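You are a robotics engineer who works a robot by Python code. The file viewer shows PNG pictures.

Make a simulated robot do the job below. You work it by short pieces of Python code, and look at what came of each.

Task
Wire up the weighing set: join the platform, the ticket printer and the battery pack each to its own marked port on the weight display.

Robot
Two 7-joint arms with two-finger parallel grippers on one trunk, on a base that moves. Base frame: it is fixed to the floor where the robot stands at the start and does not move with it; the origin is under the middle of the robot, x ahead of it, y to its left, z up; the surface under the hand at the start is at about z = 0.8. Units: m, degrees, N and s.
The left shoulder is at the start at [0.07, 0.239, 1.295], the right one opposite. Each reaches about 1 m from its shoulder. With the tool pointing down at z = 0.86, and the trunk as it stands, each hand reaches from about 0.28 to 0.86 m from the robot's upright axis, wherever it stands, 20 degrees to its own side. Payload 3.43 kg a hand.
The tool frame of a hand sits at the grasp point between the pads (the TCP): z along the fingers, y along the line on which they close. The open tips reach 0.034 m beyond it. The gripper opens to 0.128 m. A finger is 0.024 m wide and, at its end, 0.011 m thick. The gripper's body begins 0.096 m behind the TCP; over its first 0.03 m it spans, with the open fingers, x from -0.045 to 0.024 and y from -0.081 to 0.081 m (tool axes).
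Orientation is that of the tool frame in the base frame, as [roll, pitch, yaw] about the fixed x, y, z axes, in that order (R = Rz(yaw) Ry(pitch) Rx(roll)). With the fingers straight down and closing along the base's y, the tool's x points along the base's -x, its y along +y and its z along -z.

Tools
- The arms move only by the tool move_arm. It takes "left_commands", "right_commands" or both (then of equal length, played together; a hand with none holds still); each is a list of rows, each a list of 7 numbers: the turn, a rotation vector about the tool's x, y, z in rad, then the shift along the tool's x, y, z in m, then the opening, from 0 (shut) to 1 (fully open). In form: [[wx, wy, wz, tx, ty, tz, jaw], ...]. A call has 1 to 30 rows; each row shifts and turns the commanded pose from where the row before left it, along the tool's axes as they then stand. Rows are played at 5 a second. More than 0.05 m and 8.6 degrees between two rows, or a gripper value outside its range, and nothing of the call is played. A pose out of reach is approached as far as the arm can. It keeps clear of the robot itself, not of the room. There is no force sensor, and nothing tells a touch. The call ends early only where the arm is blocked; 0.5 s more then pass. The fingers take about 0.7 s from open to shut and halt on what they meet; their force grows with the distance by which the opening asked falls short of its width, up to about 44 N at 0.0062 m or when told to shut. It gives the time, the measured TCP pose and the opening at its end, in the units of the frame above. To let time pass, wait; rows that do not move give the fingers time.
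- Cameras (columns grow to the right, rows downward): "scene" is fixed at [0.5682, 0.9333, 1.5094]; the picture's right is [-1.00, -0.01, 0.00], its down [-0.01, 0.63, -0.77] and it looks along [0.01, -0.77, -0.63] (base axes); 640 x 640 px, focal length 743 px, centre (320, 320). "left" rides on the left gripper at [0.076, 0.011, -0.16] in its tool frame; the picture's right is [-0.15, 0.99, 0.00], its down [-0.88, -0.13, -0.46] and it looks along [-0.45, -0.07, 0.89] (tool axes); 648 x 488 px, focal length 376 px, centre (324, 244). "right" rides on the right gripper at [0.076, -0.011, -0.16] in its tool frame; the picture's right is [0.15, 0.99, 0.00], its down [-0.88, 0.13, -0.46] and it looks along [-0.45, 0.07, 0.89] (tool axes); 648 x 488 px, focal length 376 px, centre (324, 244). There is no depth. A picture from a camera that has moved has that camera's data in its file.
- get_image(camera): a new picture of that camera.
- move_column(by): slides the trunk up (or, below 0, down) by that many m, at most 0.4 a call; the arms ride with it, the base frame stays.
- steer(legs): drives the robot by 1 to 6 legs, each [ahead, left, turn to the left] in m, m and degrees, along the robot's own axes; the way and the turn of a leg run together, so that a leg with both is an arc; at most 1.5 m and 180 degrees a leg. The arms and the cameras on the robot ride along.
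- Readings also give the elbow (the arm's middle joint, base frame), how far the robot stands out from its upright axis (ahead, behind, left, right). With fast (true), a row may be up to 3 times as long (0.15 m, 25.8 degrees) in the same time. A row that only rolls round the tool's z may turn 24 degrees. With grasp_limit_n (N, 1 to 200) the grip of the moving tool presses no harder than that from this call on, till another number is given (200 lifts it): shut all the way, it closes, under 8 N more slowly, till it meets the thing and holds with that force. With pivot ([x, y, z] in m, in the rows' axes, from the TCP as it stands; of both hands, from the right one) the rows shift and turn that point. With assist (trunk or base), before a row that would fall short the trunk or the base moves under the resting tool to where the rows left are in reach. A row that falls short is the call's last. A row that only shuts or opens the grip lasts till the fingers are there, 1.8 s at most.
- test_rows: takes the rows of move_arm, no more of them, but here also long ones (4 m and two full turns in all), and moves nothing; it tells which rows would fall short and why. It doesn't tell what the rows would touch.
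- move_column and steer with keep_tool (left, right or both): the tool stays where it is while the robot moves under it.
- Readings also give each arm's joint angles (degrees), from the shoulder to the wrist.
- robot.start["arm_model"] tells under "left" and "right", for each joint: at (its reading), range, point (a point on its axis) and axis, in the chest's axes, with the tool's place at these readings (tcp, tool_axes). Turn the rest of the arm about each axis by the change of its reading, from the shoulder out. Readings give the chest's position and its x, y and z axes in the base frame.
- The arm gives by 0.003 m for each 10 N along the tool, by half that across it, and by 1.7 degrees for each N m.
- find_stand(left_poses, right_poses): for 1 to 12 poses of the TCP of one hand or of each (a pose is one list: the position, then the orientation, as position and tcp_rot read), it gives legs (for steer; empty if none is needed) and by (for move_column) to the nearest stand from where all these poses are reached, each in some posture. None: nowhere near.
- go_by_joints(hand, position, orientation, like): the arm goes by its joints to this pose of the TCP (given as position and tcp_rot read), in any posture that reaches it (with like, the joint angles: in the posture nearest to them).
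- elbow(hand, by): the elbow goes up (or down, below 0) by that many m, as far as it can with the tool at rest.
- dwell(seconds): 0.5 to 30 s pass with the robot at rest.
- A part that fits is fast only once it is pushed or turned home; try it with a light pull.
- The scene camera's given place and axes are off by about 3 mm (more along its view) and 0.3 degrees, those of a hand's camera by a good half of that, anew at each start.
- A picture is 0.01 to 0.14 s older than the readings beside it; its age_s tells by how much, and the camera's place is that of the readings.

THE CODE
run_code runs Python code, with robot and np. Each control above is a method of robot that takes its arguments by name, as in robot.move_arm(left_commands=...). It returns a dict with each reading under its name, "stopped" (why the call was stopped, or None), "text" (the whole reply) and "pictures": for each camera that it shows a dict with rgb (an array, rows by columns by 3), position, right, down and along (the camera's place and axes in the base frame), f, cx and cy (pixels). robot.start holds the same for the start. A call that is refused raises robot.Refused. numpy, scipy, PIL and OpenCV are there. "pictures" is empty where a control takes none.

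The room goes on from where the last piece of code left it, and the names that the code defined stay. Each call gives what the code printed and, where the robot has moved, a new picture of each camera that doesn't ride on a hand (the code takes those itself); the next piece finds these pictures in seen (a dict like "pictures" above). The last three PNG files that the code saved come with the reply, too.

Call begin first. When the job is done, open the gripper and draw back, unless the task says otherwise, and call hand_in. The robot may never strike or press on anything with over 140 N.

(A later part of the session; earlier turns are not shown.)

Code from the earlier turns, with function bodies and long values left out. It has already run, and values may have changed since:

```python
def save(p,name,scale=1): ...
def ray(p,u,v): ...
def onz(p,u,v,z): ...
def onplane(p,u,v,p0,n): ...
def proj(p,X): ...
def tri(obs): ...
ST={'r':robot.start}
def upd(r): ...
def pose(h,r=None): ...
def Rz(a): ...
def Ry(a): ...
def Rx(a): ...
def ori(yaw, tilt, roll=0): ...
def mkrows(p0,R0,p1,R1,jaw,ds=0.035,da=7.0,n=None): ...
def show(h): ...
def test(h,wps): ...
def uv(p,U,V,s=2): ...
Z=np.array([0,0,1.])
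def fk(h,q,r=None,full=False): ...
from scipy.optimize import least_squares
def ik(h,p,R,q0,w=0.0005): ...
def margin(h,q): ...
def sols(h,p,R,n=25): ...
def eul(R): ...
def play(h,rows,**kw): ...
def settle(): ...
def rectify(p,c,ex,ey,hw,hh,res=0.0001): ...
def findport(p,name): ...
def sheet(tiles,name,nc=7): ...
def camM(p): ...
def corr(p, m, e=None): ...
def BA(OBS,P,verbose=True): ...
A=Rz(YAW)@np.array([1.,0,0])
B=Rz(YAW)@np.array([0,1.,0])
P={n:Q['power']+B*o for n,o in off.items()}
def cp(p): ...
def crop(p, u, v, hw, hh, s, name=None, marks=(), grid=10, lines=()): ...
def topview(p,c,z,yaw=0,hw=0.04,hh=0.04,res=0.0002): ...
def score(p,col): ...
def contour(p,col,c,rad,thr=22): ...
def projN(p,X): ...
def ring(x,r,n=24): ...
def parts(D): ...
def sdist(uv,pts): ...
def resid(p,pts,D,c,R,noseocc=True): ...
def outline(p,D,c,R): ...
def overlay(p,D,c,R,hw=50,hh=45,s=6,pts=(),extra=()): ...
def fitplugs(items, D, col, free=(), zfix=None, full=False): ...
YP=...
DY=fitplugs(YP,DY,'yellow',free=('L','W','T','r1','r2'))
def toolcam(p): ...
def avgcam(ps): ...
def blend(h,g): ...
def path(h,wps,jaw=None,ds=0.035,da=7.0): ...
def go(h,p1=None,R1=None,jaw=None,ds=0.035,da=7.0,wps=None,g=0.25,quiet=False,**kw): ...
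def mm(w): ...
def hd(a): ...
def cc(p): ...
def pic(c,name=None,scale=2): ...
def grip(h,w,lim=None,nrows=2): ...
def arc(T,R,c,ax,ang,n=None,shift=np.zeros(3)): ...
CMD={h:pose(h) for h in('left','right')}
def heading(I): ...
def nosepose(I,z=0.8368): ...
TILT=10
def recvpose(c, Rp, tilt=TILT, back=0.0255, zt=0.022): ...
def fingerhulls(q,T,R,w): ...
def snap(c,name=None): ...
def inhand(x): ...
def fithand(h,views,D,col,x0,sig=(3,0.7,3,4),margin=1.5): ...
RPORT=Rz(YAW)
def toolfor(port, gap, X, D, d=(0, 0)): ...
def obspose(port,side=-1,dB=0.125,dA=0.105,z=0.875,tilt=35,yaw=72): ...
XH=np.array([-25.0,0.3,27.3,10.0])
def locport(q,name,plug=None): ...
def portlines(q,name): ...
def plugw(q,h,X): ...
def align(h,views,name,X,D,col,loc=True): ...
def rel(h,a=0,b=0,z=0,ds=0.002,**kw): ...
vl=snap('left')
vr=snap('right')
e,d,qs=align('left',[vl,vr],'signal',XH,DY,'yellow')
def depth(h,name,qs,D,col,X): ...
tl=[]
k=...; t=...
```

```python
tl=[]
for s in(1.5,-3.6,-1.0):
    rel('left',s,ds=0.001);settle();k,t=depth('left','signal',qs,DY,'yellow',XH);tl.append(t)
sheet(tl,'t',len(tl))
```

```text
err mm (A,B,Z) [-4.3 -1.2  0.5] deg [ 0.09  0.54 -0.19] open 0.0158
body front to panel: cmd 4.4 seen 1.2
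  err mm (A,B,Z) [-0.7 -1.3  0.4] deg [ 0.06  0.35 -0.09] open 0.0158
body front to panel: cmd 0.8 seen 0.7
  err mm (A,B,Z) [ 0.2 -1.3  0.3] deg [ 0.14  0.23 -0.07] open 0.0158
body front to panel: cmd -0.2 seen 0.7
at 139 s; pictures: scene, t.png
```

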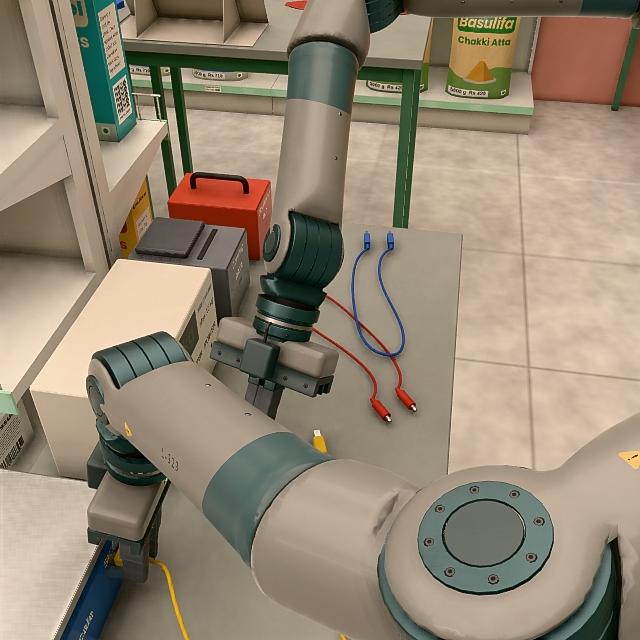

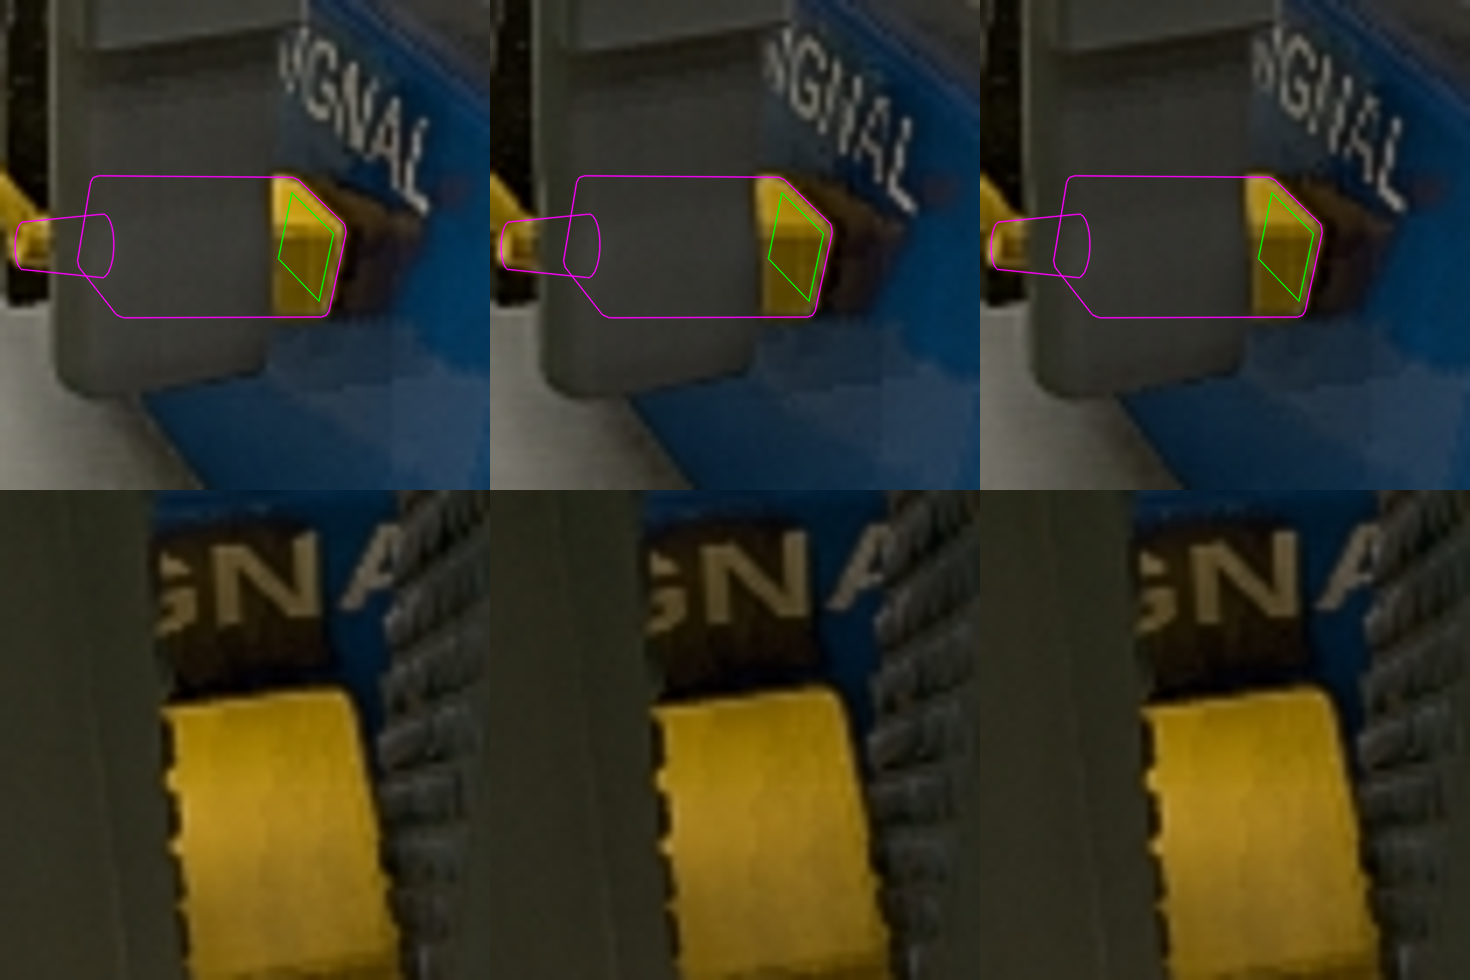

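```python
def release(h,w=32,up=0.06):
    grip(h,w);T,R=CMD[h]
    go(h,wps=[(T+0.03*Z-0.003*A,R),(T+up*Z-0.015*A,R)],ds=0.008)
rel('left',2.5,ds=0.001);rel('left',-1.2,ds=0.001)
release('left')
vr=snap('right');vl=snap('left','l')
q=dict(vr);q['cx'],q['cy']=qs[1]['cx'],qs[1]['cy'];u=proj(q,P['signal']-A*0.015)
crop(q,u[0],u[1],45,35,9,'t',grid=0,lines=[l for l in outline(q,DY,P['signal']+A*0.0008,RPORT) if l[2]==(255,0,255)]);
```

```text
err mm (A,B,Z) [-2.3 -1.3  0.3] deg [ 0.04  0.25 -0.19] open 0.0158
  err mm (A,B,Z) [-1.  -1.3  0.3] deg [ 0.04  0.25 -0.19] open 0.0158
opening 0.0316
left [0.7374, 0.5122, 0.9284] [179.9, 9.9, 170.1] open 0.0316 j [80.0, 32.4, -93.9, 85.9, 74.6, -73.1, 46.4] elb [0.4742, 0.7684, 1.2269] t 143.2
  err mm (A,B,Z) [ 0.5 -0.3  0.1] deg [ 0.11  0.03 -0.07] open 0.0316
at 143 s; pictures: scene, l.png, t.png
```

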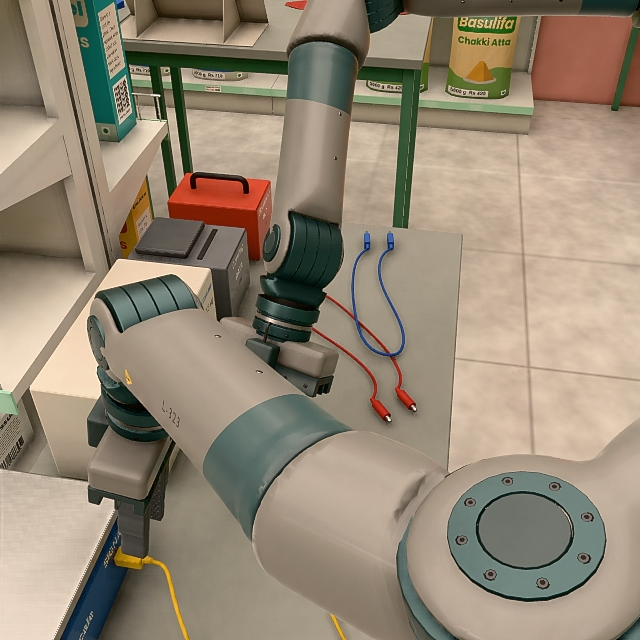

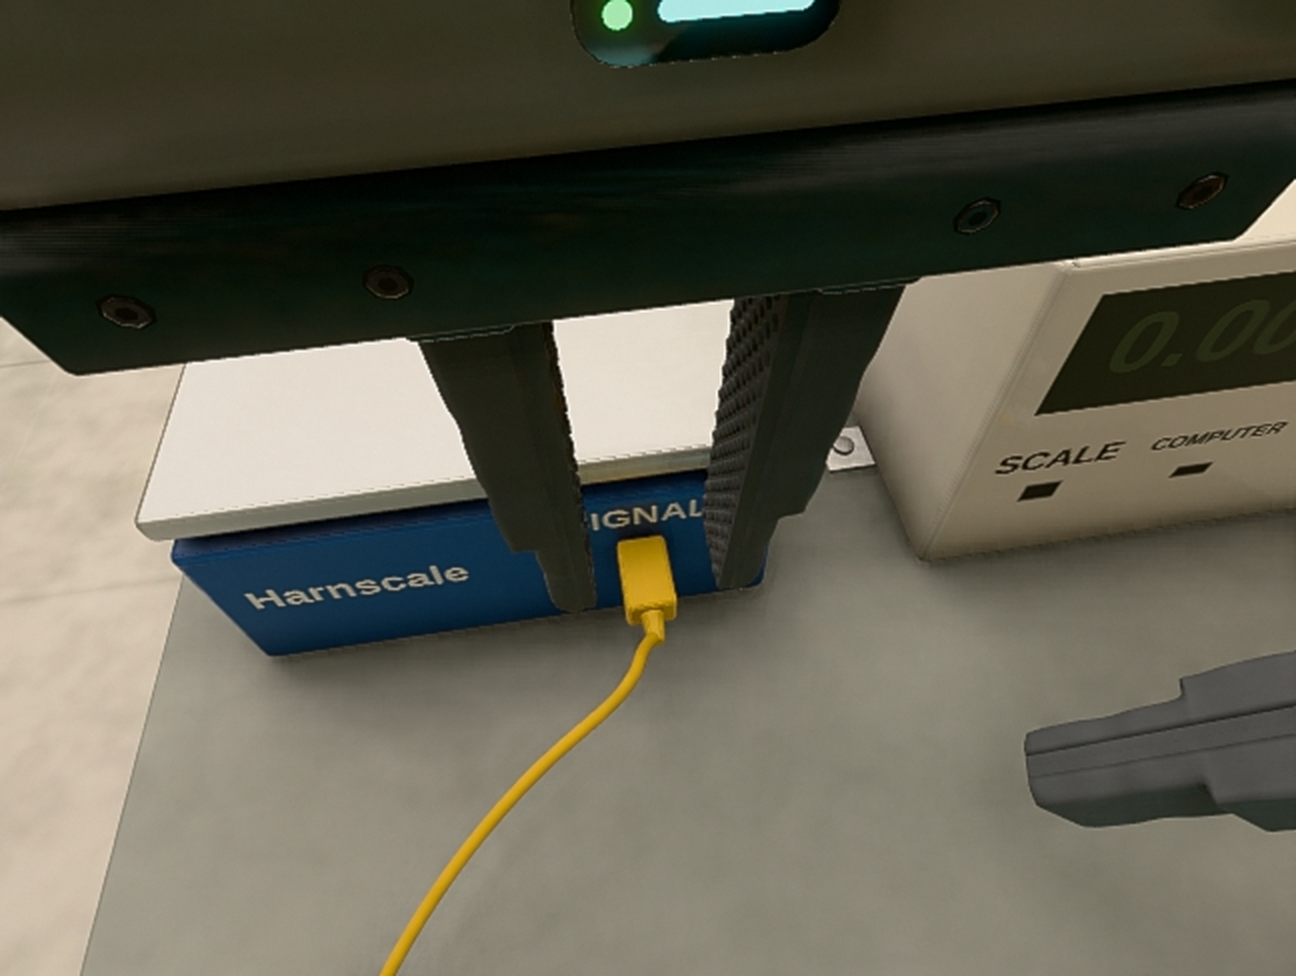

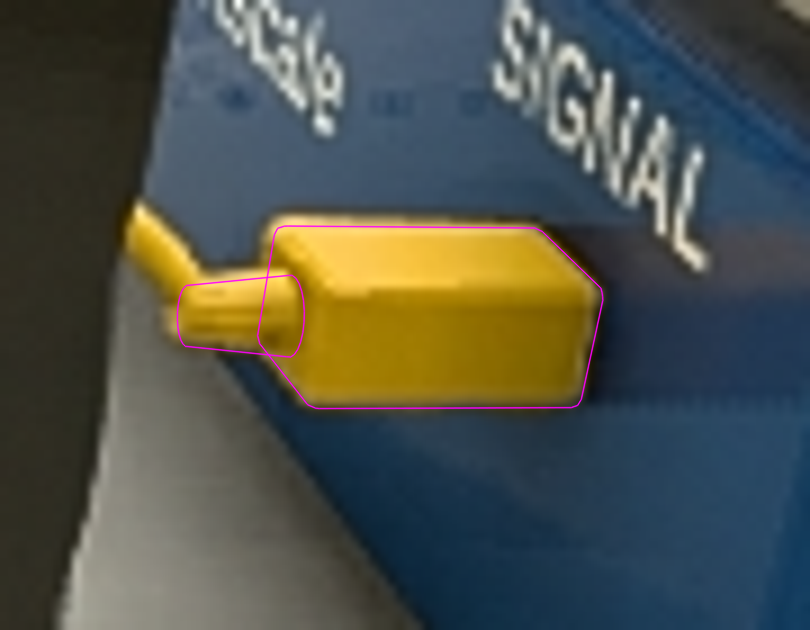

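```python
go('left',wps=[(CMD['left'][0]-0.05*A+0.04*Z,None),([0.60,0.60,0.99],ori(-25,10,-25))],jaw=mm(36))
T,R=nosepose(YP[1])
w=[(CMD['right'][0]+0.05*Z-0.04*A-0.03*B,ori(45,15)),(T+0.1*Z,ori(-10,0)),(T+0.08*Z,R),(T+0.03*Z,R)]
test('right',w)
go('right',wps=w,jaw=mm(32));settle();blend('right',0.4)
q=snap('right','r');YP[1]['views']=[q]
fitplugs(YP[1:],DY,'yellow',zfix=0.8082);
sheet([overlay(q,DY,I['c'],I['R']) for I in YP[1:]],'t',1)
```

```text
left [0.6001, 0.5983, 0.9901] [-154.6, 9.2, 159.2] open 0.0359 j [76.5, 59.4, -85.3, 104.6, 102.4, -67.2, 17.3] elb [0.3431, 0.9204, 1.237] t 145.2
  err mm (A,B,Z) [ 0.4 -1.7  0.1] deg [-0.11 -0.11 -0.07] open 0.0359
every row is in reach
right [0.5767, 0.3129, 0.8669] [-179.9, 0.1, 101.1] open 0.0321 j [94.3, 9.5, -127.3, 98.2, -91.0, 53.2, -13.5] elb [0.5271, 0.046, 1.3079] t 150.7
  err mm (A,B,Z) [-0.5  0.9  0.1] deg [-0.12  0.08 -0.02] open 0.0321
rms 0.24 {}
[0.5767 0.3154 0.8082] heading -79.27 elev 0.04 roll 89.26
at 151 s; pictures: scene, r.png, t.png
```

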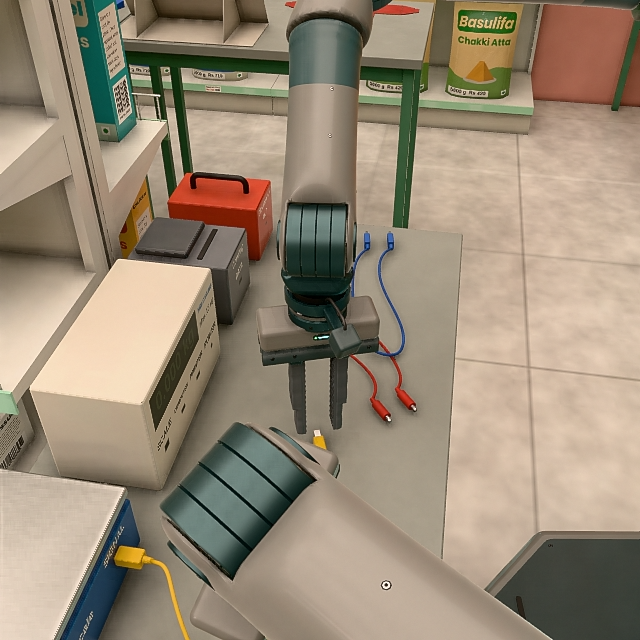

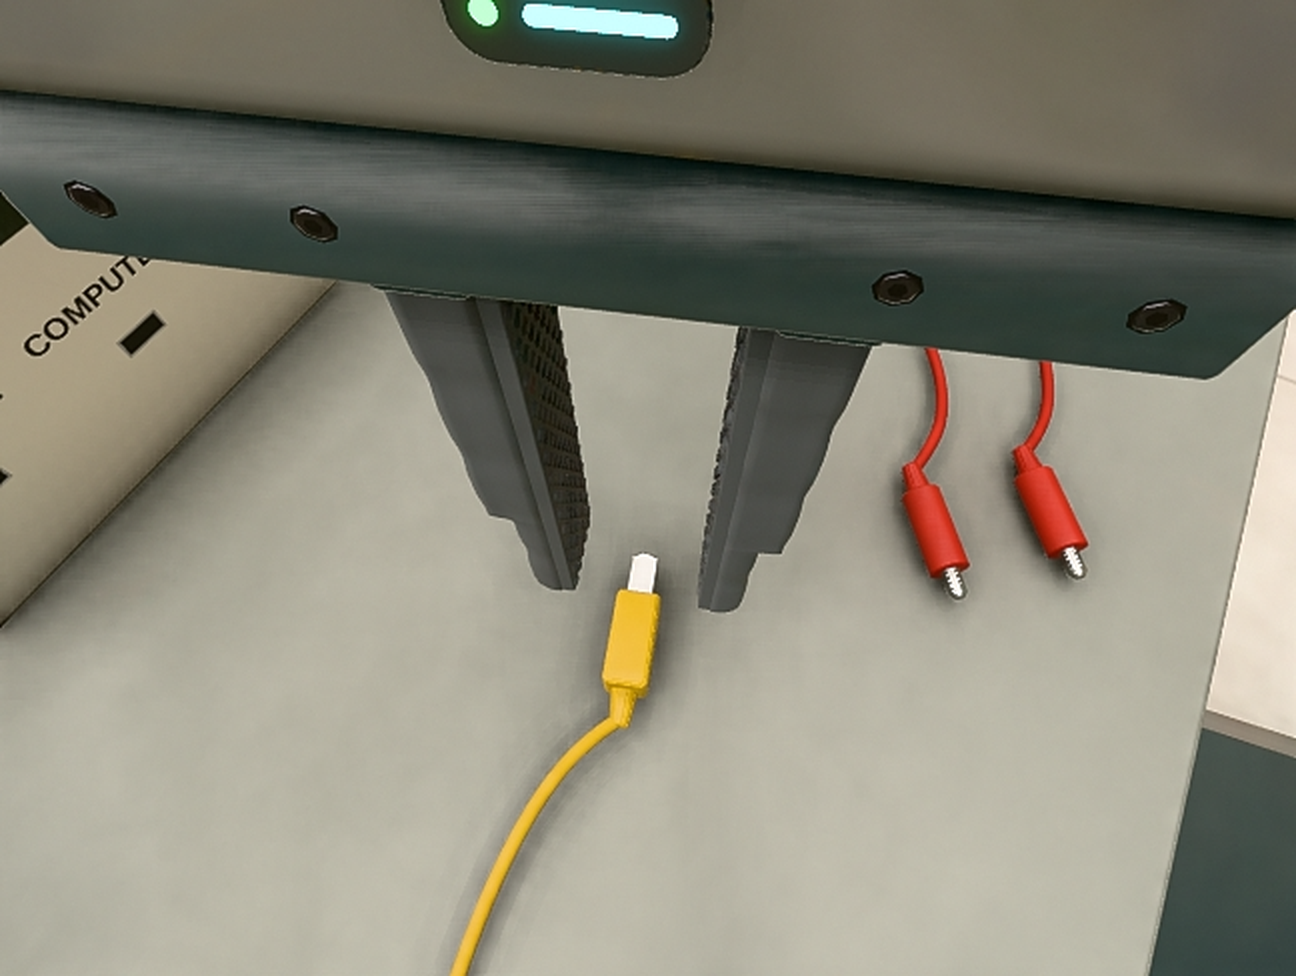

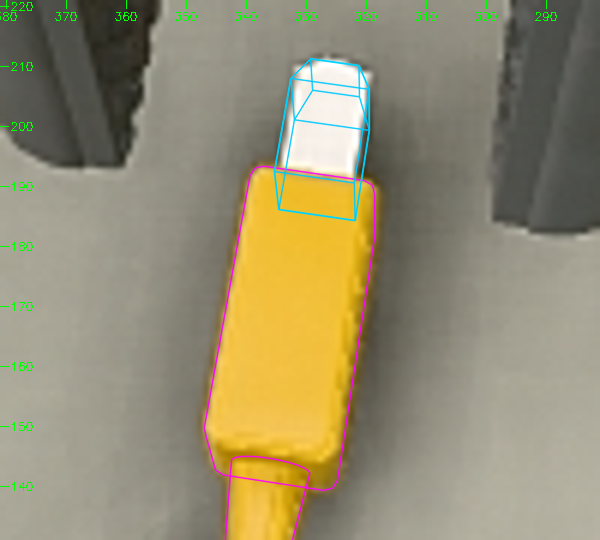

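```python
r=upd(robot.elbow(hand='right',by=-0.14));show('right');blend('right',0.3)
def pickfront(I,h='right'):
    T,R=nosepose(I)
    go(h,wps=[(T+0.025*Z,R),(T,R)],ds=0.008)
    r=grip(h,0,25)
    cG=R.T@(I['c']-T);RpG=R.T@Rz(heading(I))@Rx(90)
    go(h,T+0.015*Z,ds=0.005,quiet=True);return cG,RpG
def present(Hc,Hh,cG,RpG,rho=45):
    RG=ori(Hh,0,rho);TG=Hc-RG@cG;Rp=RG@RpG@Rx(180);TT,RT=recvpose(Hc,Rp)
    test('left',[(TT-RT[:,2]*0.06,RT),(TT,RT)]);test('right',[(TG,RG)])
    go('right',wps=[(CMD['right'][0]+0.035*Z,None),(TG,RG)],ds=0.012,da=4)
    go('left',wps=[(TT-RT[:,2]*0.10,RT),(TT-RT[:,2]*0.06,RT)],jaw=mm(36));settle();blend('left',0.3);blend('right',0.3)
def fitgiven(D,col,cG,RpG):
    vl=snap('left','l');vr=snap('right','r');Tg,Rg=CMD['right']
    I=dict(c=Tg+Rg@cG,R=Rg@RpG@Rx(180),views=[vl,vr]);print('expected',I['c'])
    fitplugs([I],D,col,full=True)
    sheet([overlay(q,D,I['c'],I['R']) for q in I['views']],'t',2);return I
cG,RpG=pickfront(YP[1])
assert ST['r']['right_opening']>0.010
present(np.array([0.61,0.35,0.875]),-35,cG,RpG)
I=fitgiven(DY,'yellow',cG,RpG)
```

```text
right [0.5771, 0.3127, 0.8667] [180.0, 0.0, 101.1] open 0.0321 j [72.7, 18.1, -96.2, 98.2, -108.3, 81.1, -18.7] elb [0.4989, -0.0124, 1.1665] t 152.8
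right [0.5771, 0.3114, 0.8368] [179.8, -0.1, 100.7] open 0.0321 j [70.5, 17.6, -97.4, 95.9, -110.7, 78.9, -19.2] elb [0.493, -0.0106, 1.1488] t 154.2
  err mm (A,B,Z) [ 0.1 -1.1  0. ] deg [ 0.14 -0.18 -0.03] open 0.0321
opening 0.0119
  err mm (A,B,Z) [-0.8 -0.3 -2. ] deg [ 0.22 -0.21  0.08] open 0.0119
every row is in reach
every row is in reach
right [0.6018, 0.3307, 0.8962] [134.7, 0.0, 145.2] open 0.0119 j [66.1, 34.9, -97.9, 114.8, -148.1, 42.1, -45.1] elb [0.4364, -0.1306, 1.1412] t 161.8
  err mm (A,B,Z) [ 1.1 -0.9  1. ] deg [ 0.25 -0.17  0.2 ] open 0.0119
left [0.6109, 0.4201, 0.9303] [-134.6, 7.0, 152.1] open 0.0359 j [66.7, 38.5, -82.6, 88.0, 116.3, -64.3, 5.0] elb [0.4273, 0.8114, 1.153] t 164.2
  err mm (A,B,Z) [ 0.6  0.6 -1.8] deg [ 0.06  0.03 -0.  ] open 0.0359
expected [0.6099 0.3498 0.8753]
rms 0.45 {}
[0.6091 0.3494 0.8764] heading -34.63 elev 0.1 roll -44.59
at 165 s; pictures: scene, l.png, r.png, t.png
```

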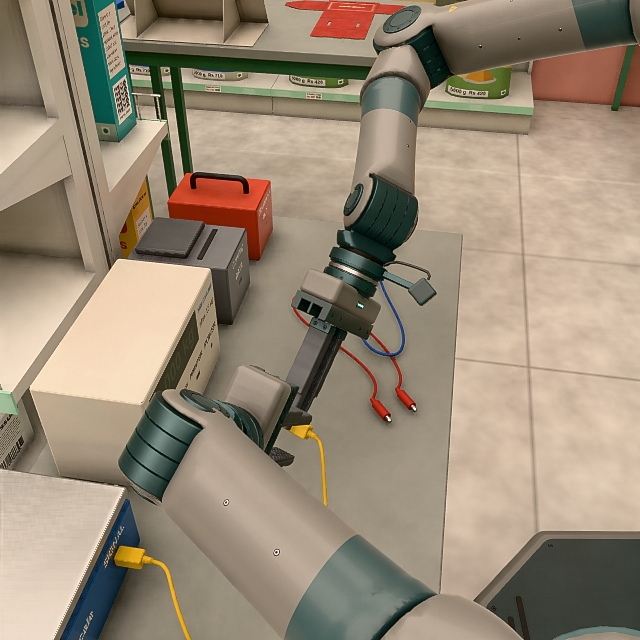

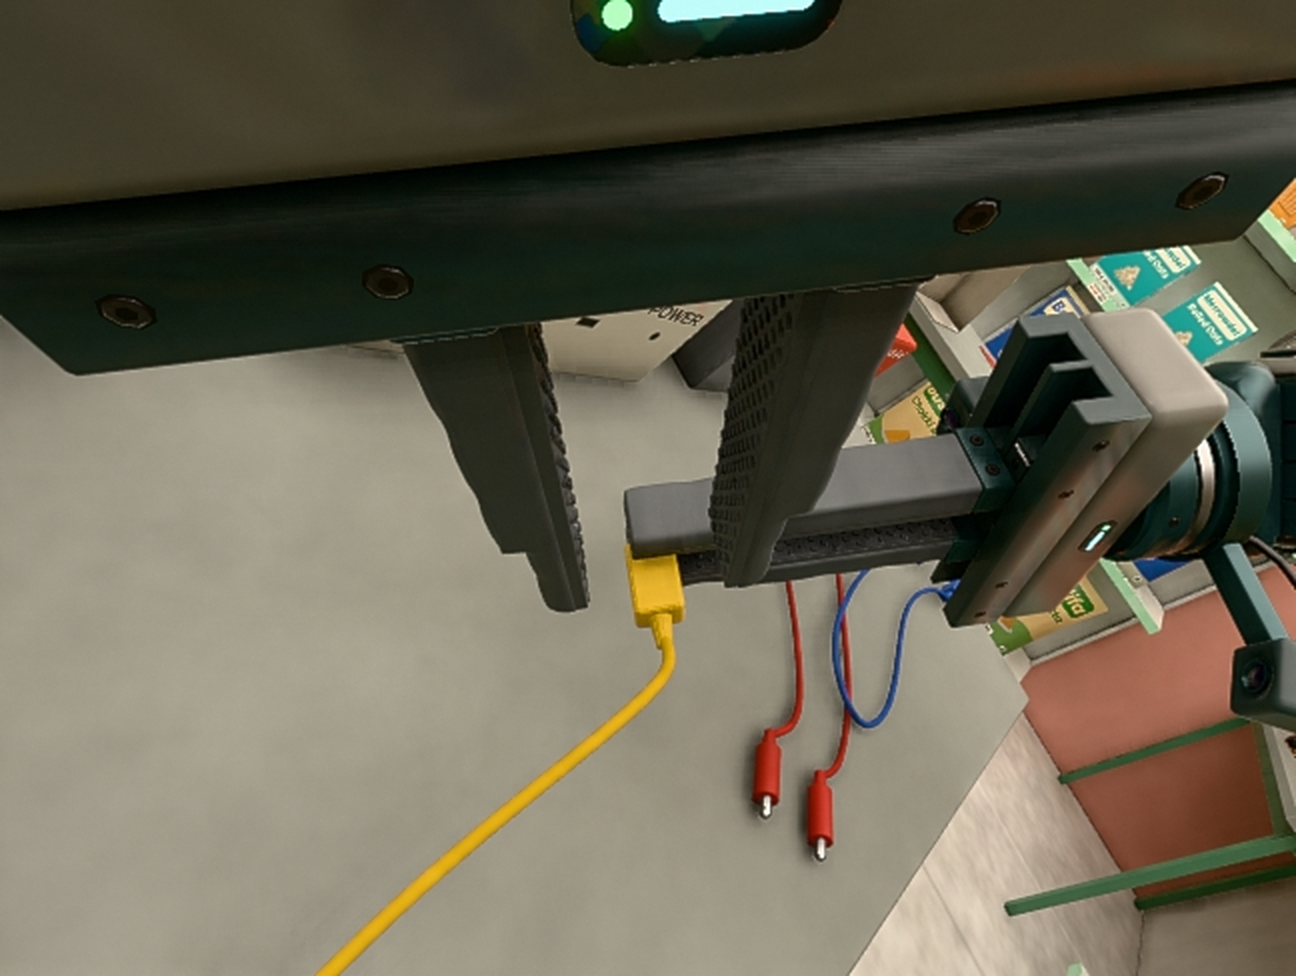

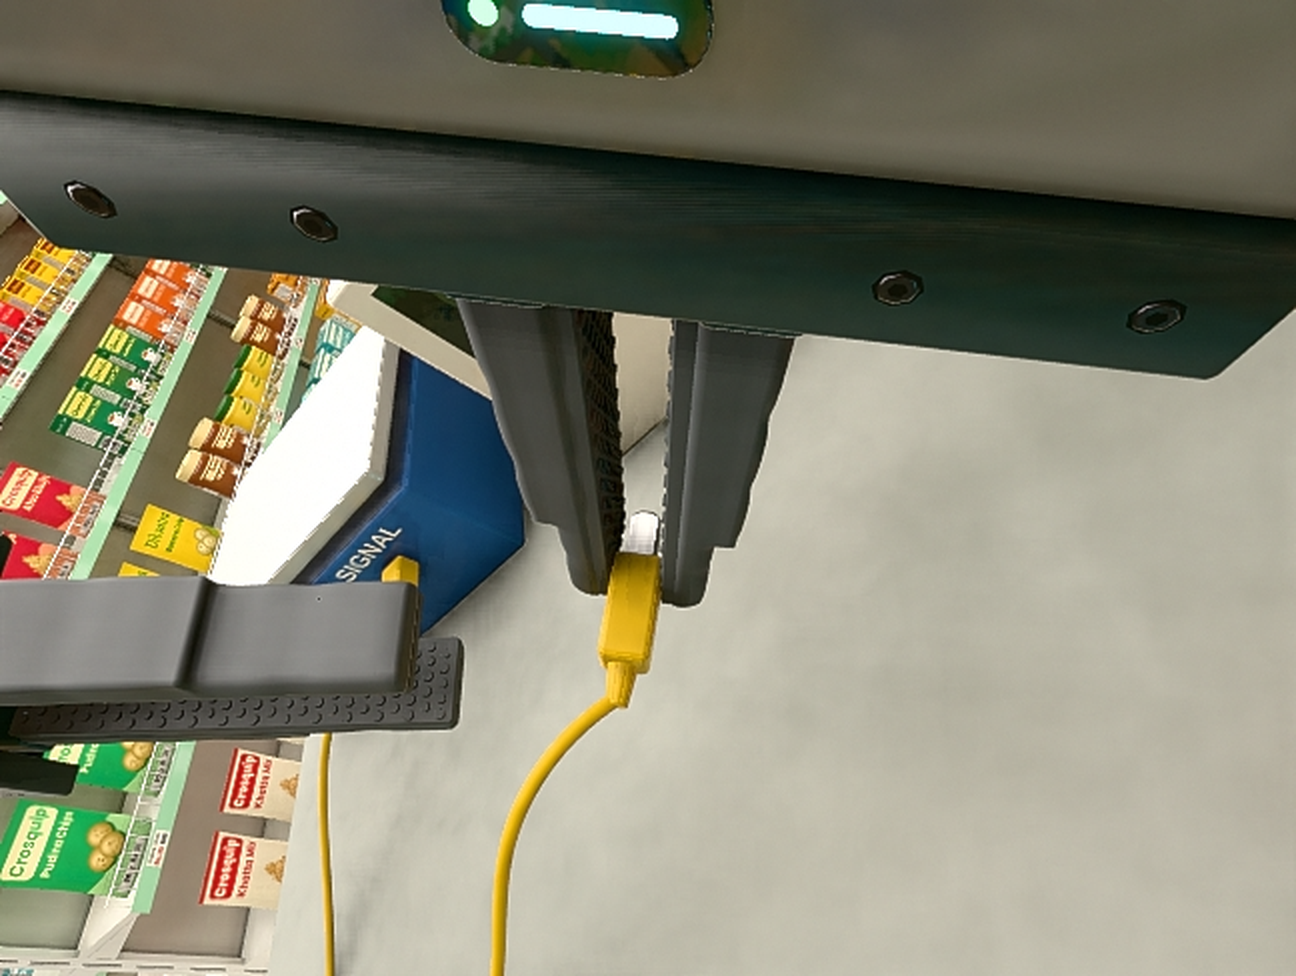

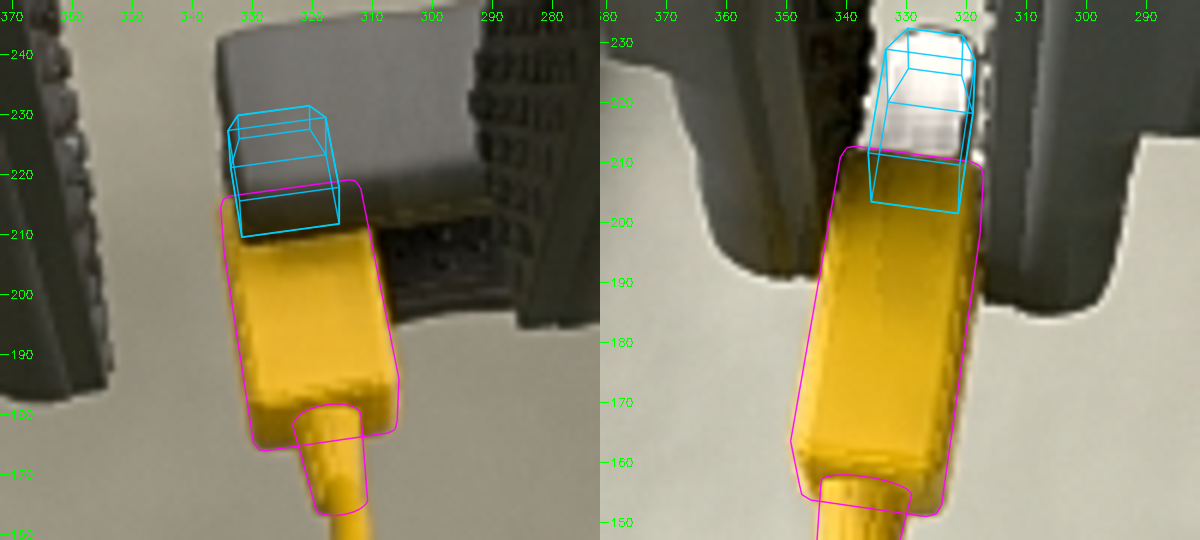

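```python
def handover(I,D,col,cG,RpG):
    Tg,Rg=CMD['right'];Rp=Rg@RpG@Rx(180);cpl=I['c'].copy()
    TT,RT=recvpose(cpl,Rp)
    go('left',TT-RT[:,2]*0.025,RT,ds=0.01,jaw=mm(36),quiet=True)
    go('left',TT,RT,ds=0.005)
    r=grip('left',0,20)
    assert 0.0135<r['left_opening']<0.018
    grip('right',30);grip('left',0,200)
    Tg,Rg=CMD['right']
    go('right',wps=[(Tg+Rp[:,0]*0.02-Rg[:,2]*0.002,Rg),(Tg+Rp[:,0]*0.055,Rg)],ds=0.008);settle();blend('right',0.3);blend('left',0.3)
    Tt,Rt=CMD['left'];x0=np.r_[Rt.T@(cpl-Tt)*1000,TILT];print('prior',x0)
    v=[snap('left','l'),snap('right','r')]
    return fithand('left',v,D,col,x0),v
XH,v=handover(I,DY,'yellow',cG,RpG)
```

```text
err mm (A,B,Z) [ 1.2 -0.7 -0.2] deg [-0.03  0.17 -0.1 ] open 0.0359
left [0.5937, 0.379, 0.894] [-134.6, 6.9, 152.1] open 0.0359 j [64.0, 34.9, -84.9, 88.4, 112.9, -59.1, 7.0] elb [0.4336, 0.7869, 1.1339] t 167.7
  err mm (A,B,Z) [-0.1  0.3  2.3] deg [-0.03  0.17 -0.1 ] open 0.0359
opening 0.016
opening 0.03
opening 0.016
right [0.6451, 0.2997, 0.8944] [134.7, -0.1, 145.2] open 0.03 j [71.2, 36.9, -101.4, 108.6, -140.1, 33.9, -51.1] elb [0.4423, -0.1407, 1.1706] t 172.6
  err mm (A,B,Z) [-0.7 -0.4 -1.1] deg [ 0.17 -0.03  0.1 ] open 0.03
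prior [-25.0186   0.219   26.4186  10.    ]
inhand [-25.2    0.28  27.5   11.95] rms 0.54 [72, 96] sd [0.11 0.13 0.13 1.05]
at 173 s; pictures: scene, l.png, r.png, t.png
```

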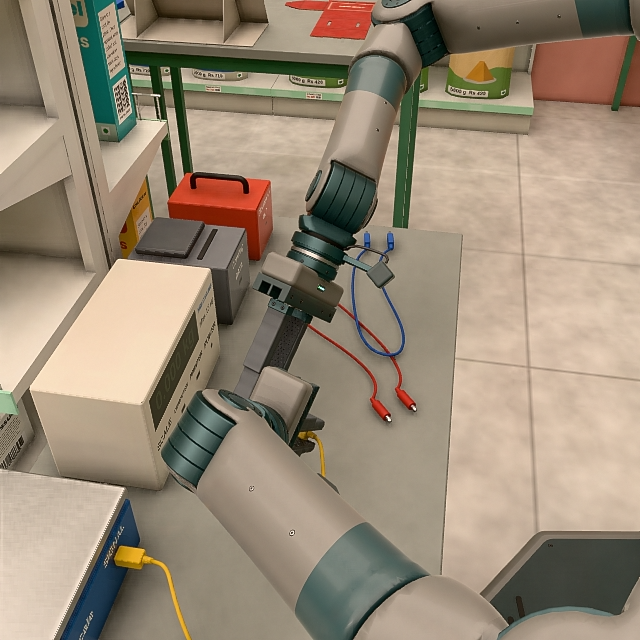

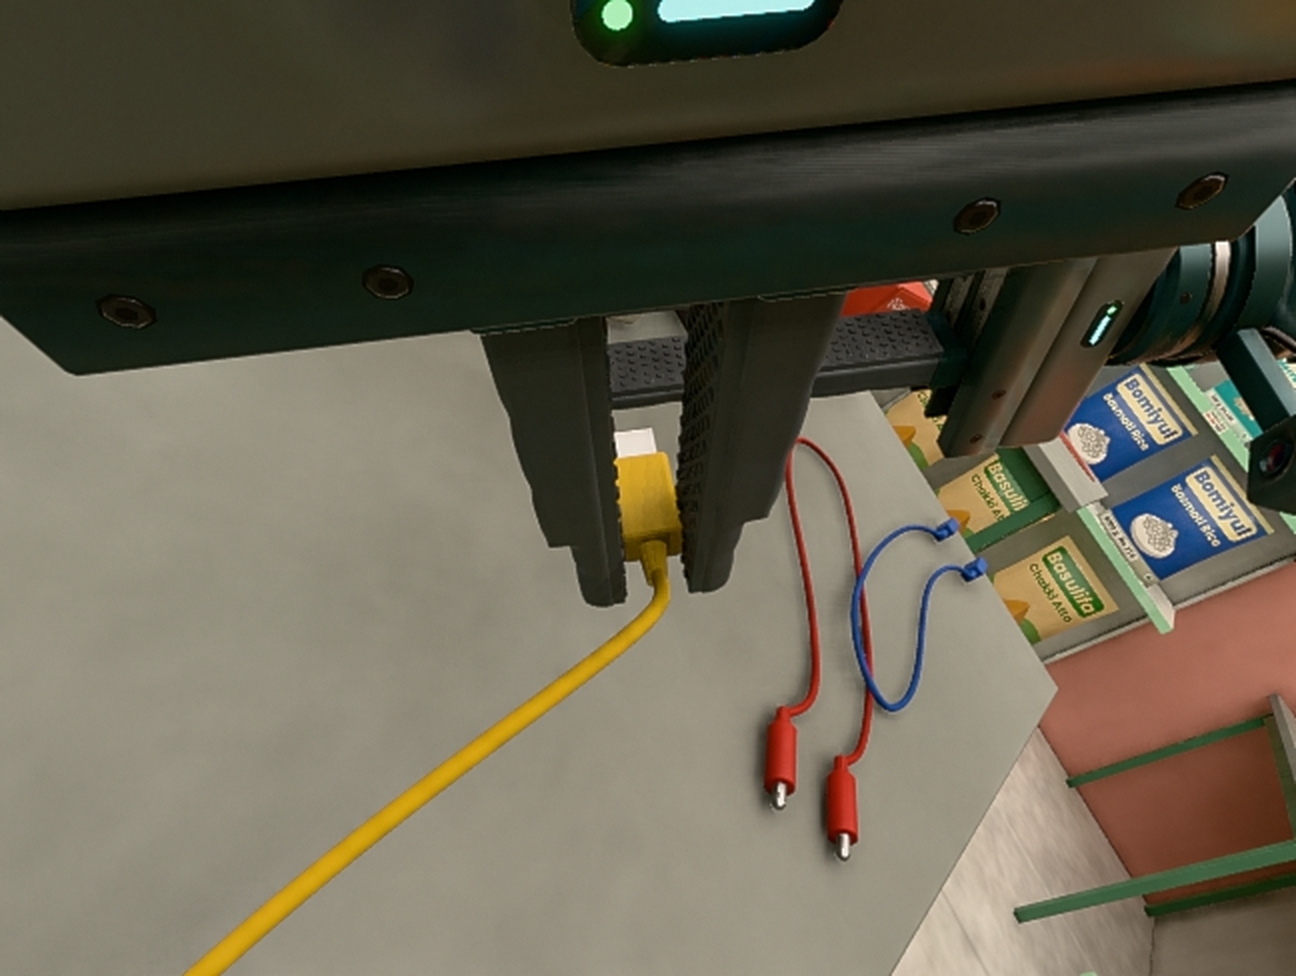

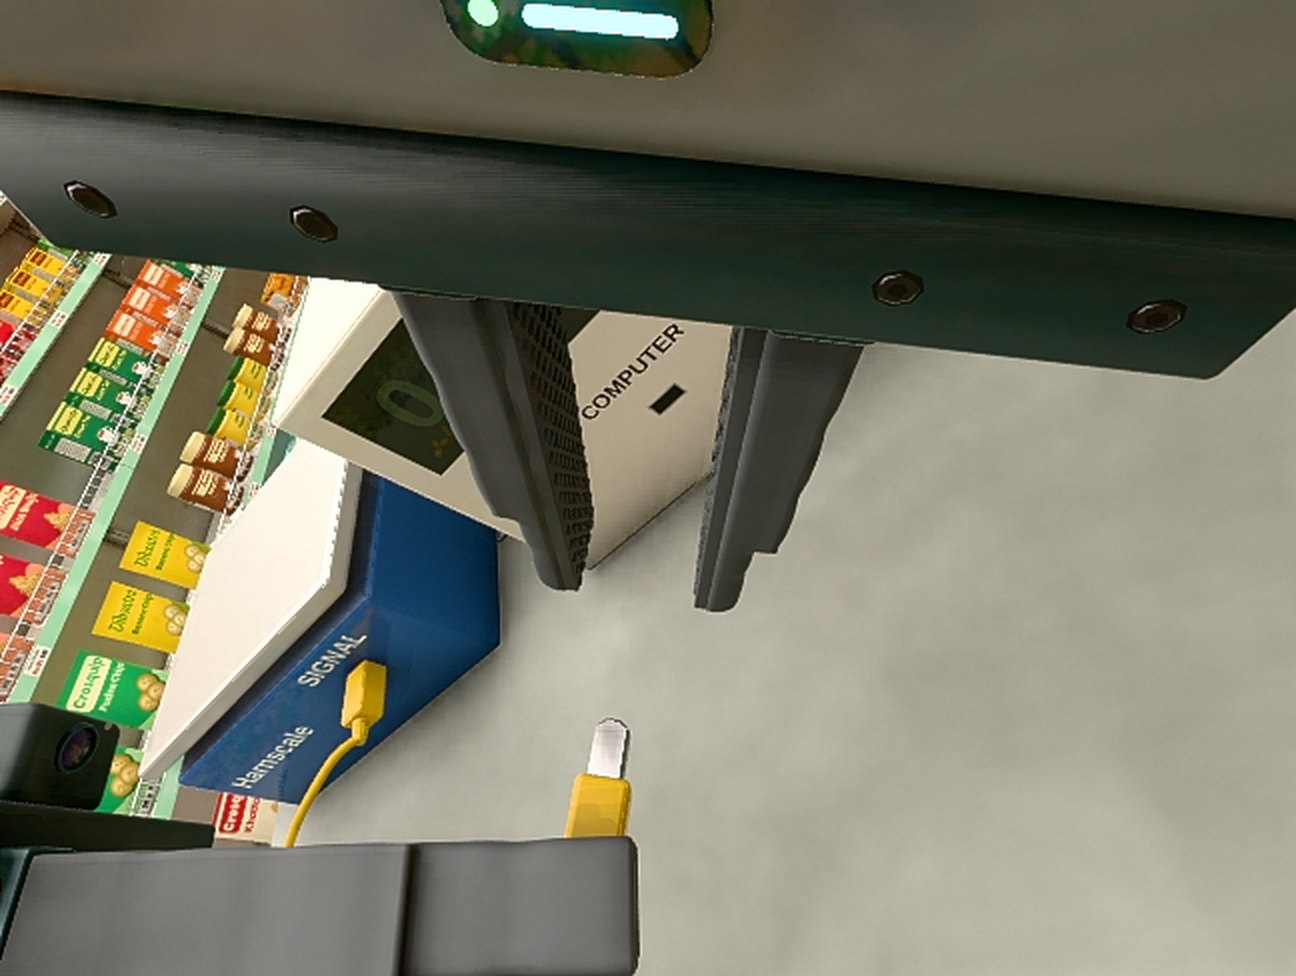

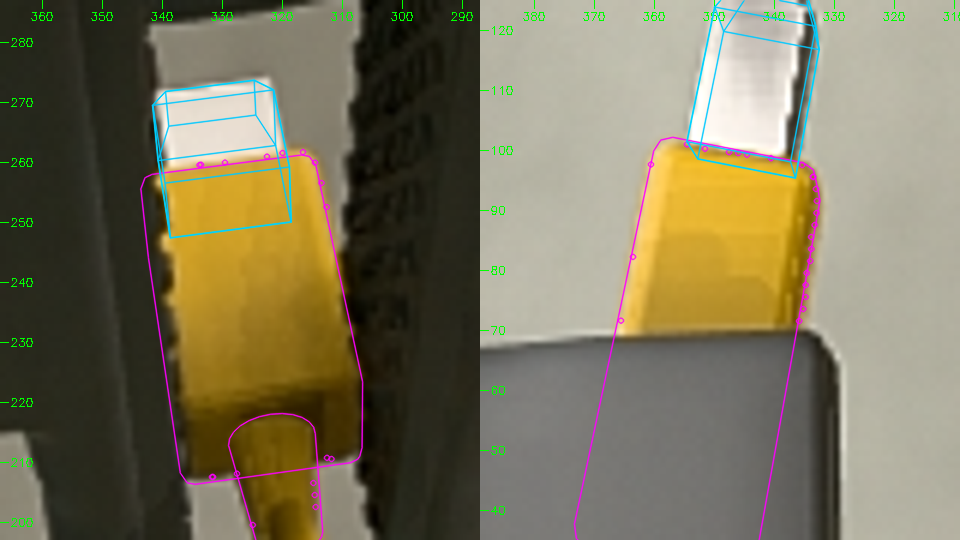

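```python
def fithand(h,views,D,col,x0,sig=(1.5,0.7,1.5,1.5),margin=1.5):
    x=np.r_[np.array(x0,float),0,0];x0=x.copy();sig=np.r_[sig,1.5,1.5]
    def wp(q,x):
        T,R,_=q['hands'][h];c,Rp=inhand(x[:4]);c=T+R@c
        if q['cam']!=h: c=c+(q['right']*x[4]+q['down']*x[5])*1e-3
        return c,R@Rp
    for it in range(3):
        data=[]
        for q in views:
            c,R=wp(q,x);pts=contour(q,col,proj(q,c-R[:,0]*0.016),70)
            pts=pts[np.abs(resid(q,pts,D,c,R))<[5,2.5,1.5][it]]
            for hh,(T_,R_,w_) in q['hands'].items():
                for H in fingerhulls(q,T_,R_,w_): pts=pts[sdist(H,pts)>(margin if hh==q['cam'] else 3)]
            if np.dot(c-q['position'],R[:,0])<0: pts=pts[sdist(projN(q,parts(D)[2]@R.T+c),pts)>1.5]
            e=proj(q,c-R[:,0]*(D['L']+D['lr']+2)*1e-3);pts=pts[np.linalg.norm(pts-e,axis=1)>8]
            data.append((q,pts))
        f=lambda x:np.concatenate([resid(q,pts,D,*wp(q,x)) for q,pts in data]+[(x-x0)/sig])
        s=least_squares(f,x,loss='soft_l1',f_scale=0.7);x=s.x
    print('inhand',np.round(x,2),'rms',np.sqrt(np.mean(s.fun**2)).round(2),[len(d[1]) for d in data],'sd',np.round(np.sqrt(np.diag(np.linalg.inv(s.jac.T@s.jac))),2))
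    sheet([overlay(q,D,*wp(q,x),hw=40,hh=50,pts=pts[::4]) for q,pts in data],'h',len(data))
    return x[:4]
XH=fithand('left',v,DY,'yellow',[-25.2,0.3,27,10])
def toport(name,D,X,obs=None):
    Tg,Rg=CMD['right'];To,Ro_=obs or obspose(name,dA=0.112)
    T1,R1=toolfor(name,0.04,X,D)
    wr=[(Tg-Rg[:,2]*0.08-A*0.03,Rg),(To-B*0.05+0.03*Z-0.02*A,Ro_)]
    test('right',wr+[(To,Ro_)]);test('left',[(T1,R1),toolfor(name,-0.015,X,D)])
    return wr,(To,Ro_),(T1,R1)
wr,ob,pre=toport('scale',DY,XH)
```

```text
inhand [-26.39   0.16  28.55  10.51   1.17  -1.55] rms 0.35 [74, 91] sd [0.57 0.14 1.05 0.81 1.07 0.64]
every row is in reach
every row is in reach
at 173 s; pictures: scene, h.png
```

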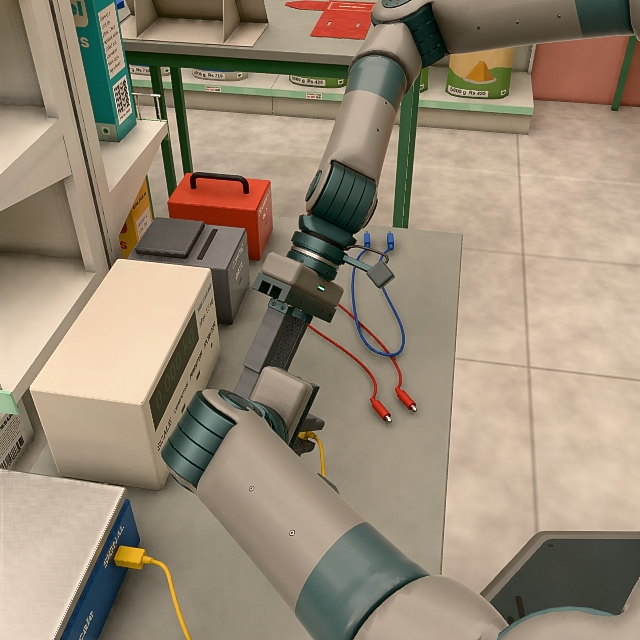

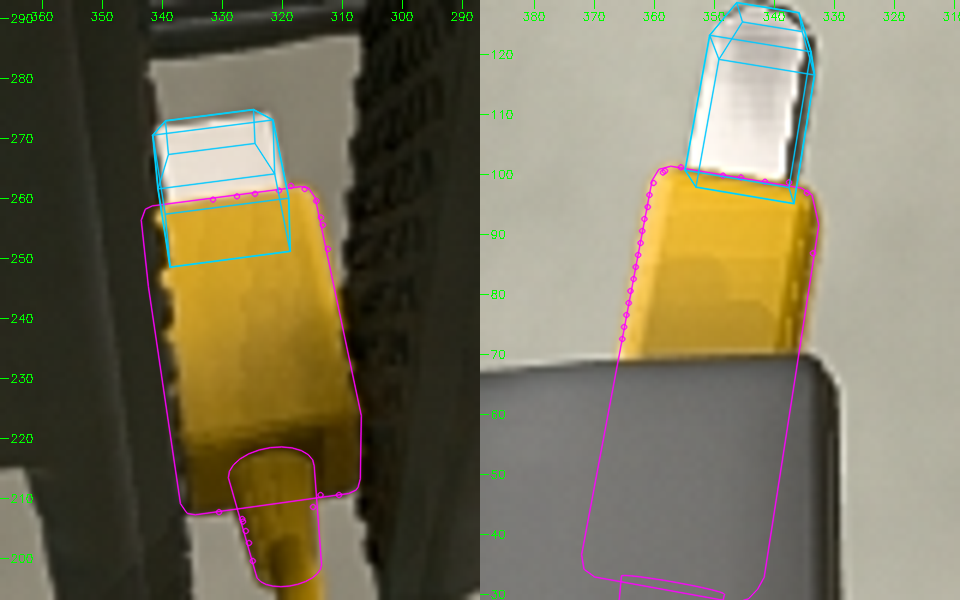

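```python
def approach(name,D,col,X,wr,ob,pre):
    go('right',*wr[0],ds=0.02,quiet=True)
    go('right',*wr[1],jaw=0,ds=0.02,quiet=True)
    go('left',wps=[(pre[0]+0.02*Z,pre[1]),pre],ds=0.012,da=4)
    go('right',*ob,ds=0.02)
    go('left',*toolfor(name,0.014,X,D),ds=0.005);settle();blend('left',0.3);blend('right',0.3)
    vl=snap('left','l');vr=snap('right','r')
    return align('left',[vl,vr],name,X,D,col)
e,d,qs=approach('scale',DY,'yellow',XH,wr,ob,pre)
```

```text
err mm (A,B,Z) [ 0.   1.4 -0.8] deg [ 0.09 -0.02  0.06] open 0.03
  err mm (A,B,Z) [ 0.8 -0.4 -0.2] deg [-0.22  0.02 -0.18] open 0.0001
left [0.6704, 0.3715, 0.8669] [179.9, 10.5, 170.5] open 0.016 j [80.3, 18.9, -105.7, 90.7, 69.5, -67.4, 68.8] elb [0.5104, 0.6763, 1.2156] t 182.1
  err mm (A,B,Z) [-1.  -0.2 -1.1] deg [ 0.1 -0.   0.2] open 0.016
right [0.6243, 0.252, 0.8761] [180.0, 34.7, -117.8] open 0.0001 j [90.6, 33.1, -128.4, 108.1, -129.6, 22.4, -141.3] elb [0.4729, -0.1225, 1.2773] t 183.6
  err mm (A,B,Z) [ 1.5 -0.9  1.1] deg [-0.27  0.14 -0.12] open 0.0001
left [0.6963, 0.3672, 0.8669] [179.9, 10.5, 170.5] open 0.016 j [80.0, 17.0, -104.6, 84.6, 71.4, -66.9, 64.2] elb [0.5125, 0.6629, 1.2137] t 185.3
  err mm (A,B,Z) [-0.7 -0.1 -1.1] deg [ 0.1 -0.   0.2] open 0.016
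left scale ncc 0.99 shift px [ 0.67 -1.06]
right scale ncc 0.99 shift px [0.94 0.16]
kin tip (A,B,Z) [-14.32   0.09  -0.57] seen [-14.22  -0.33   0.24] n [39]
at 186 s; pictures: scene, l.png, r.png, t.png
```

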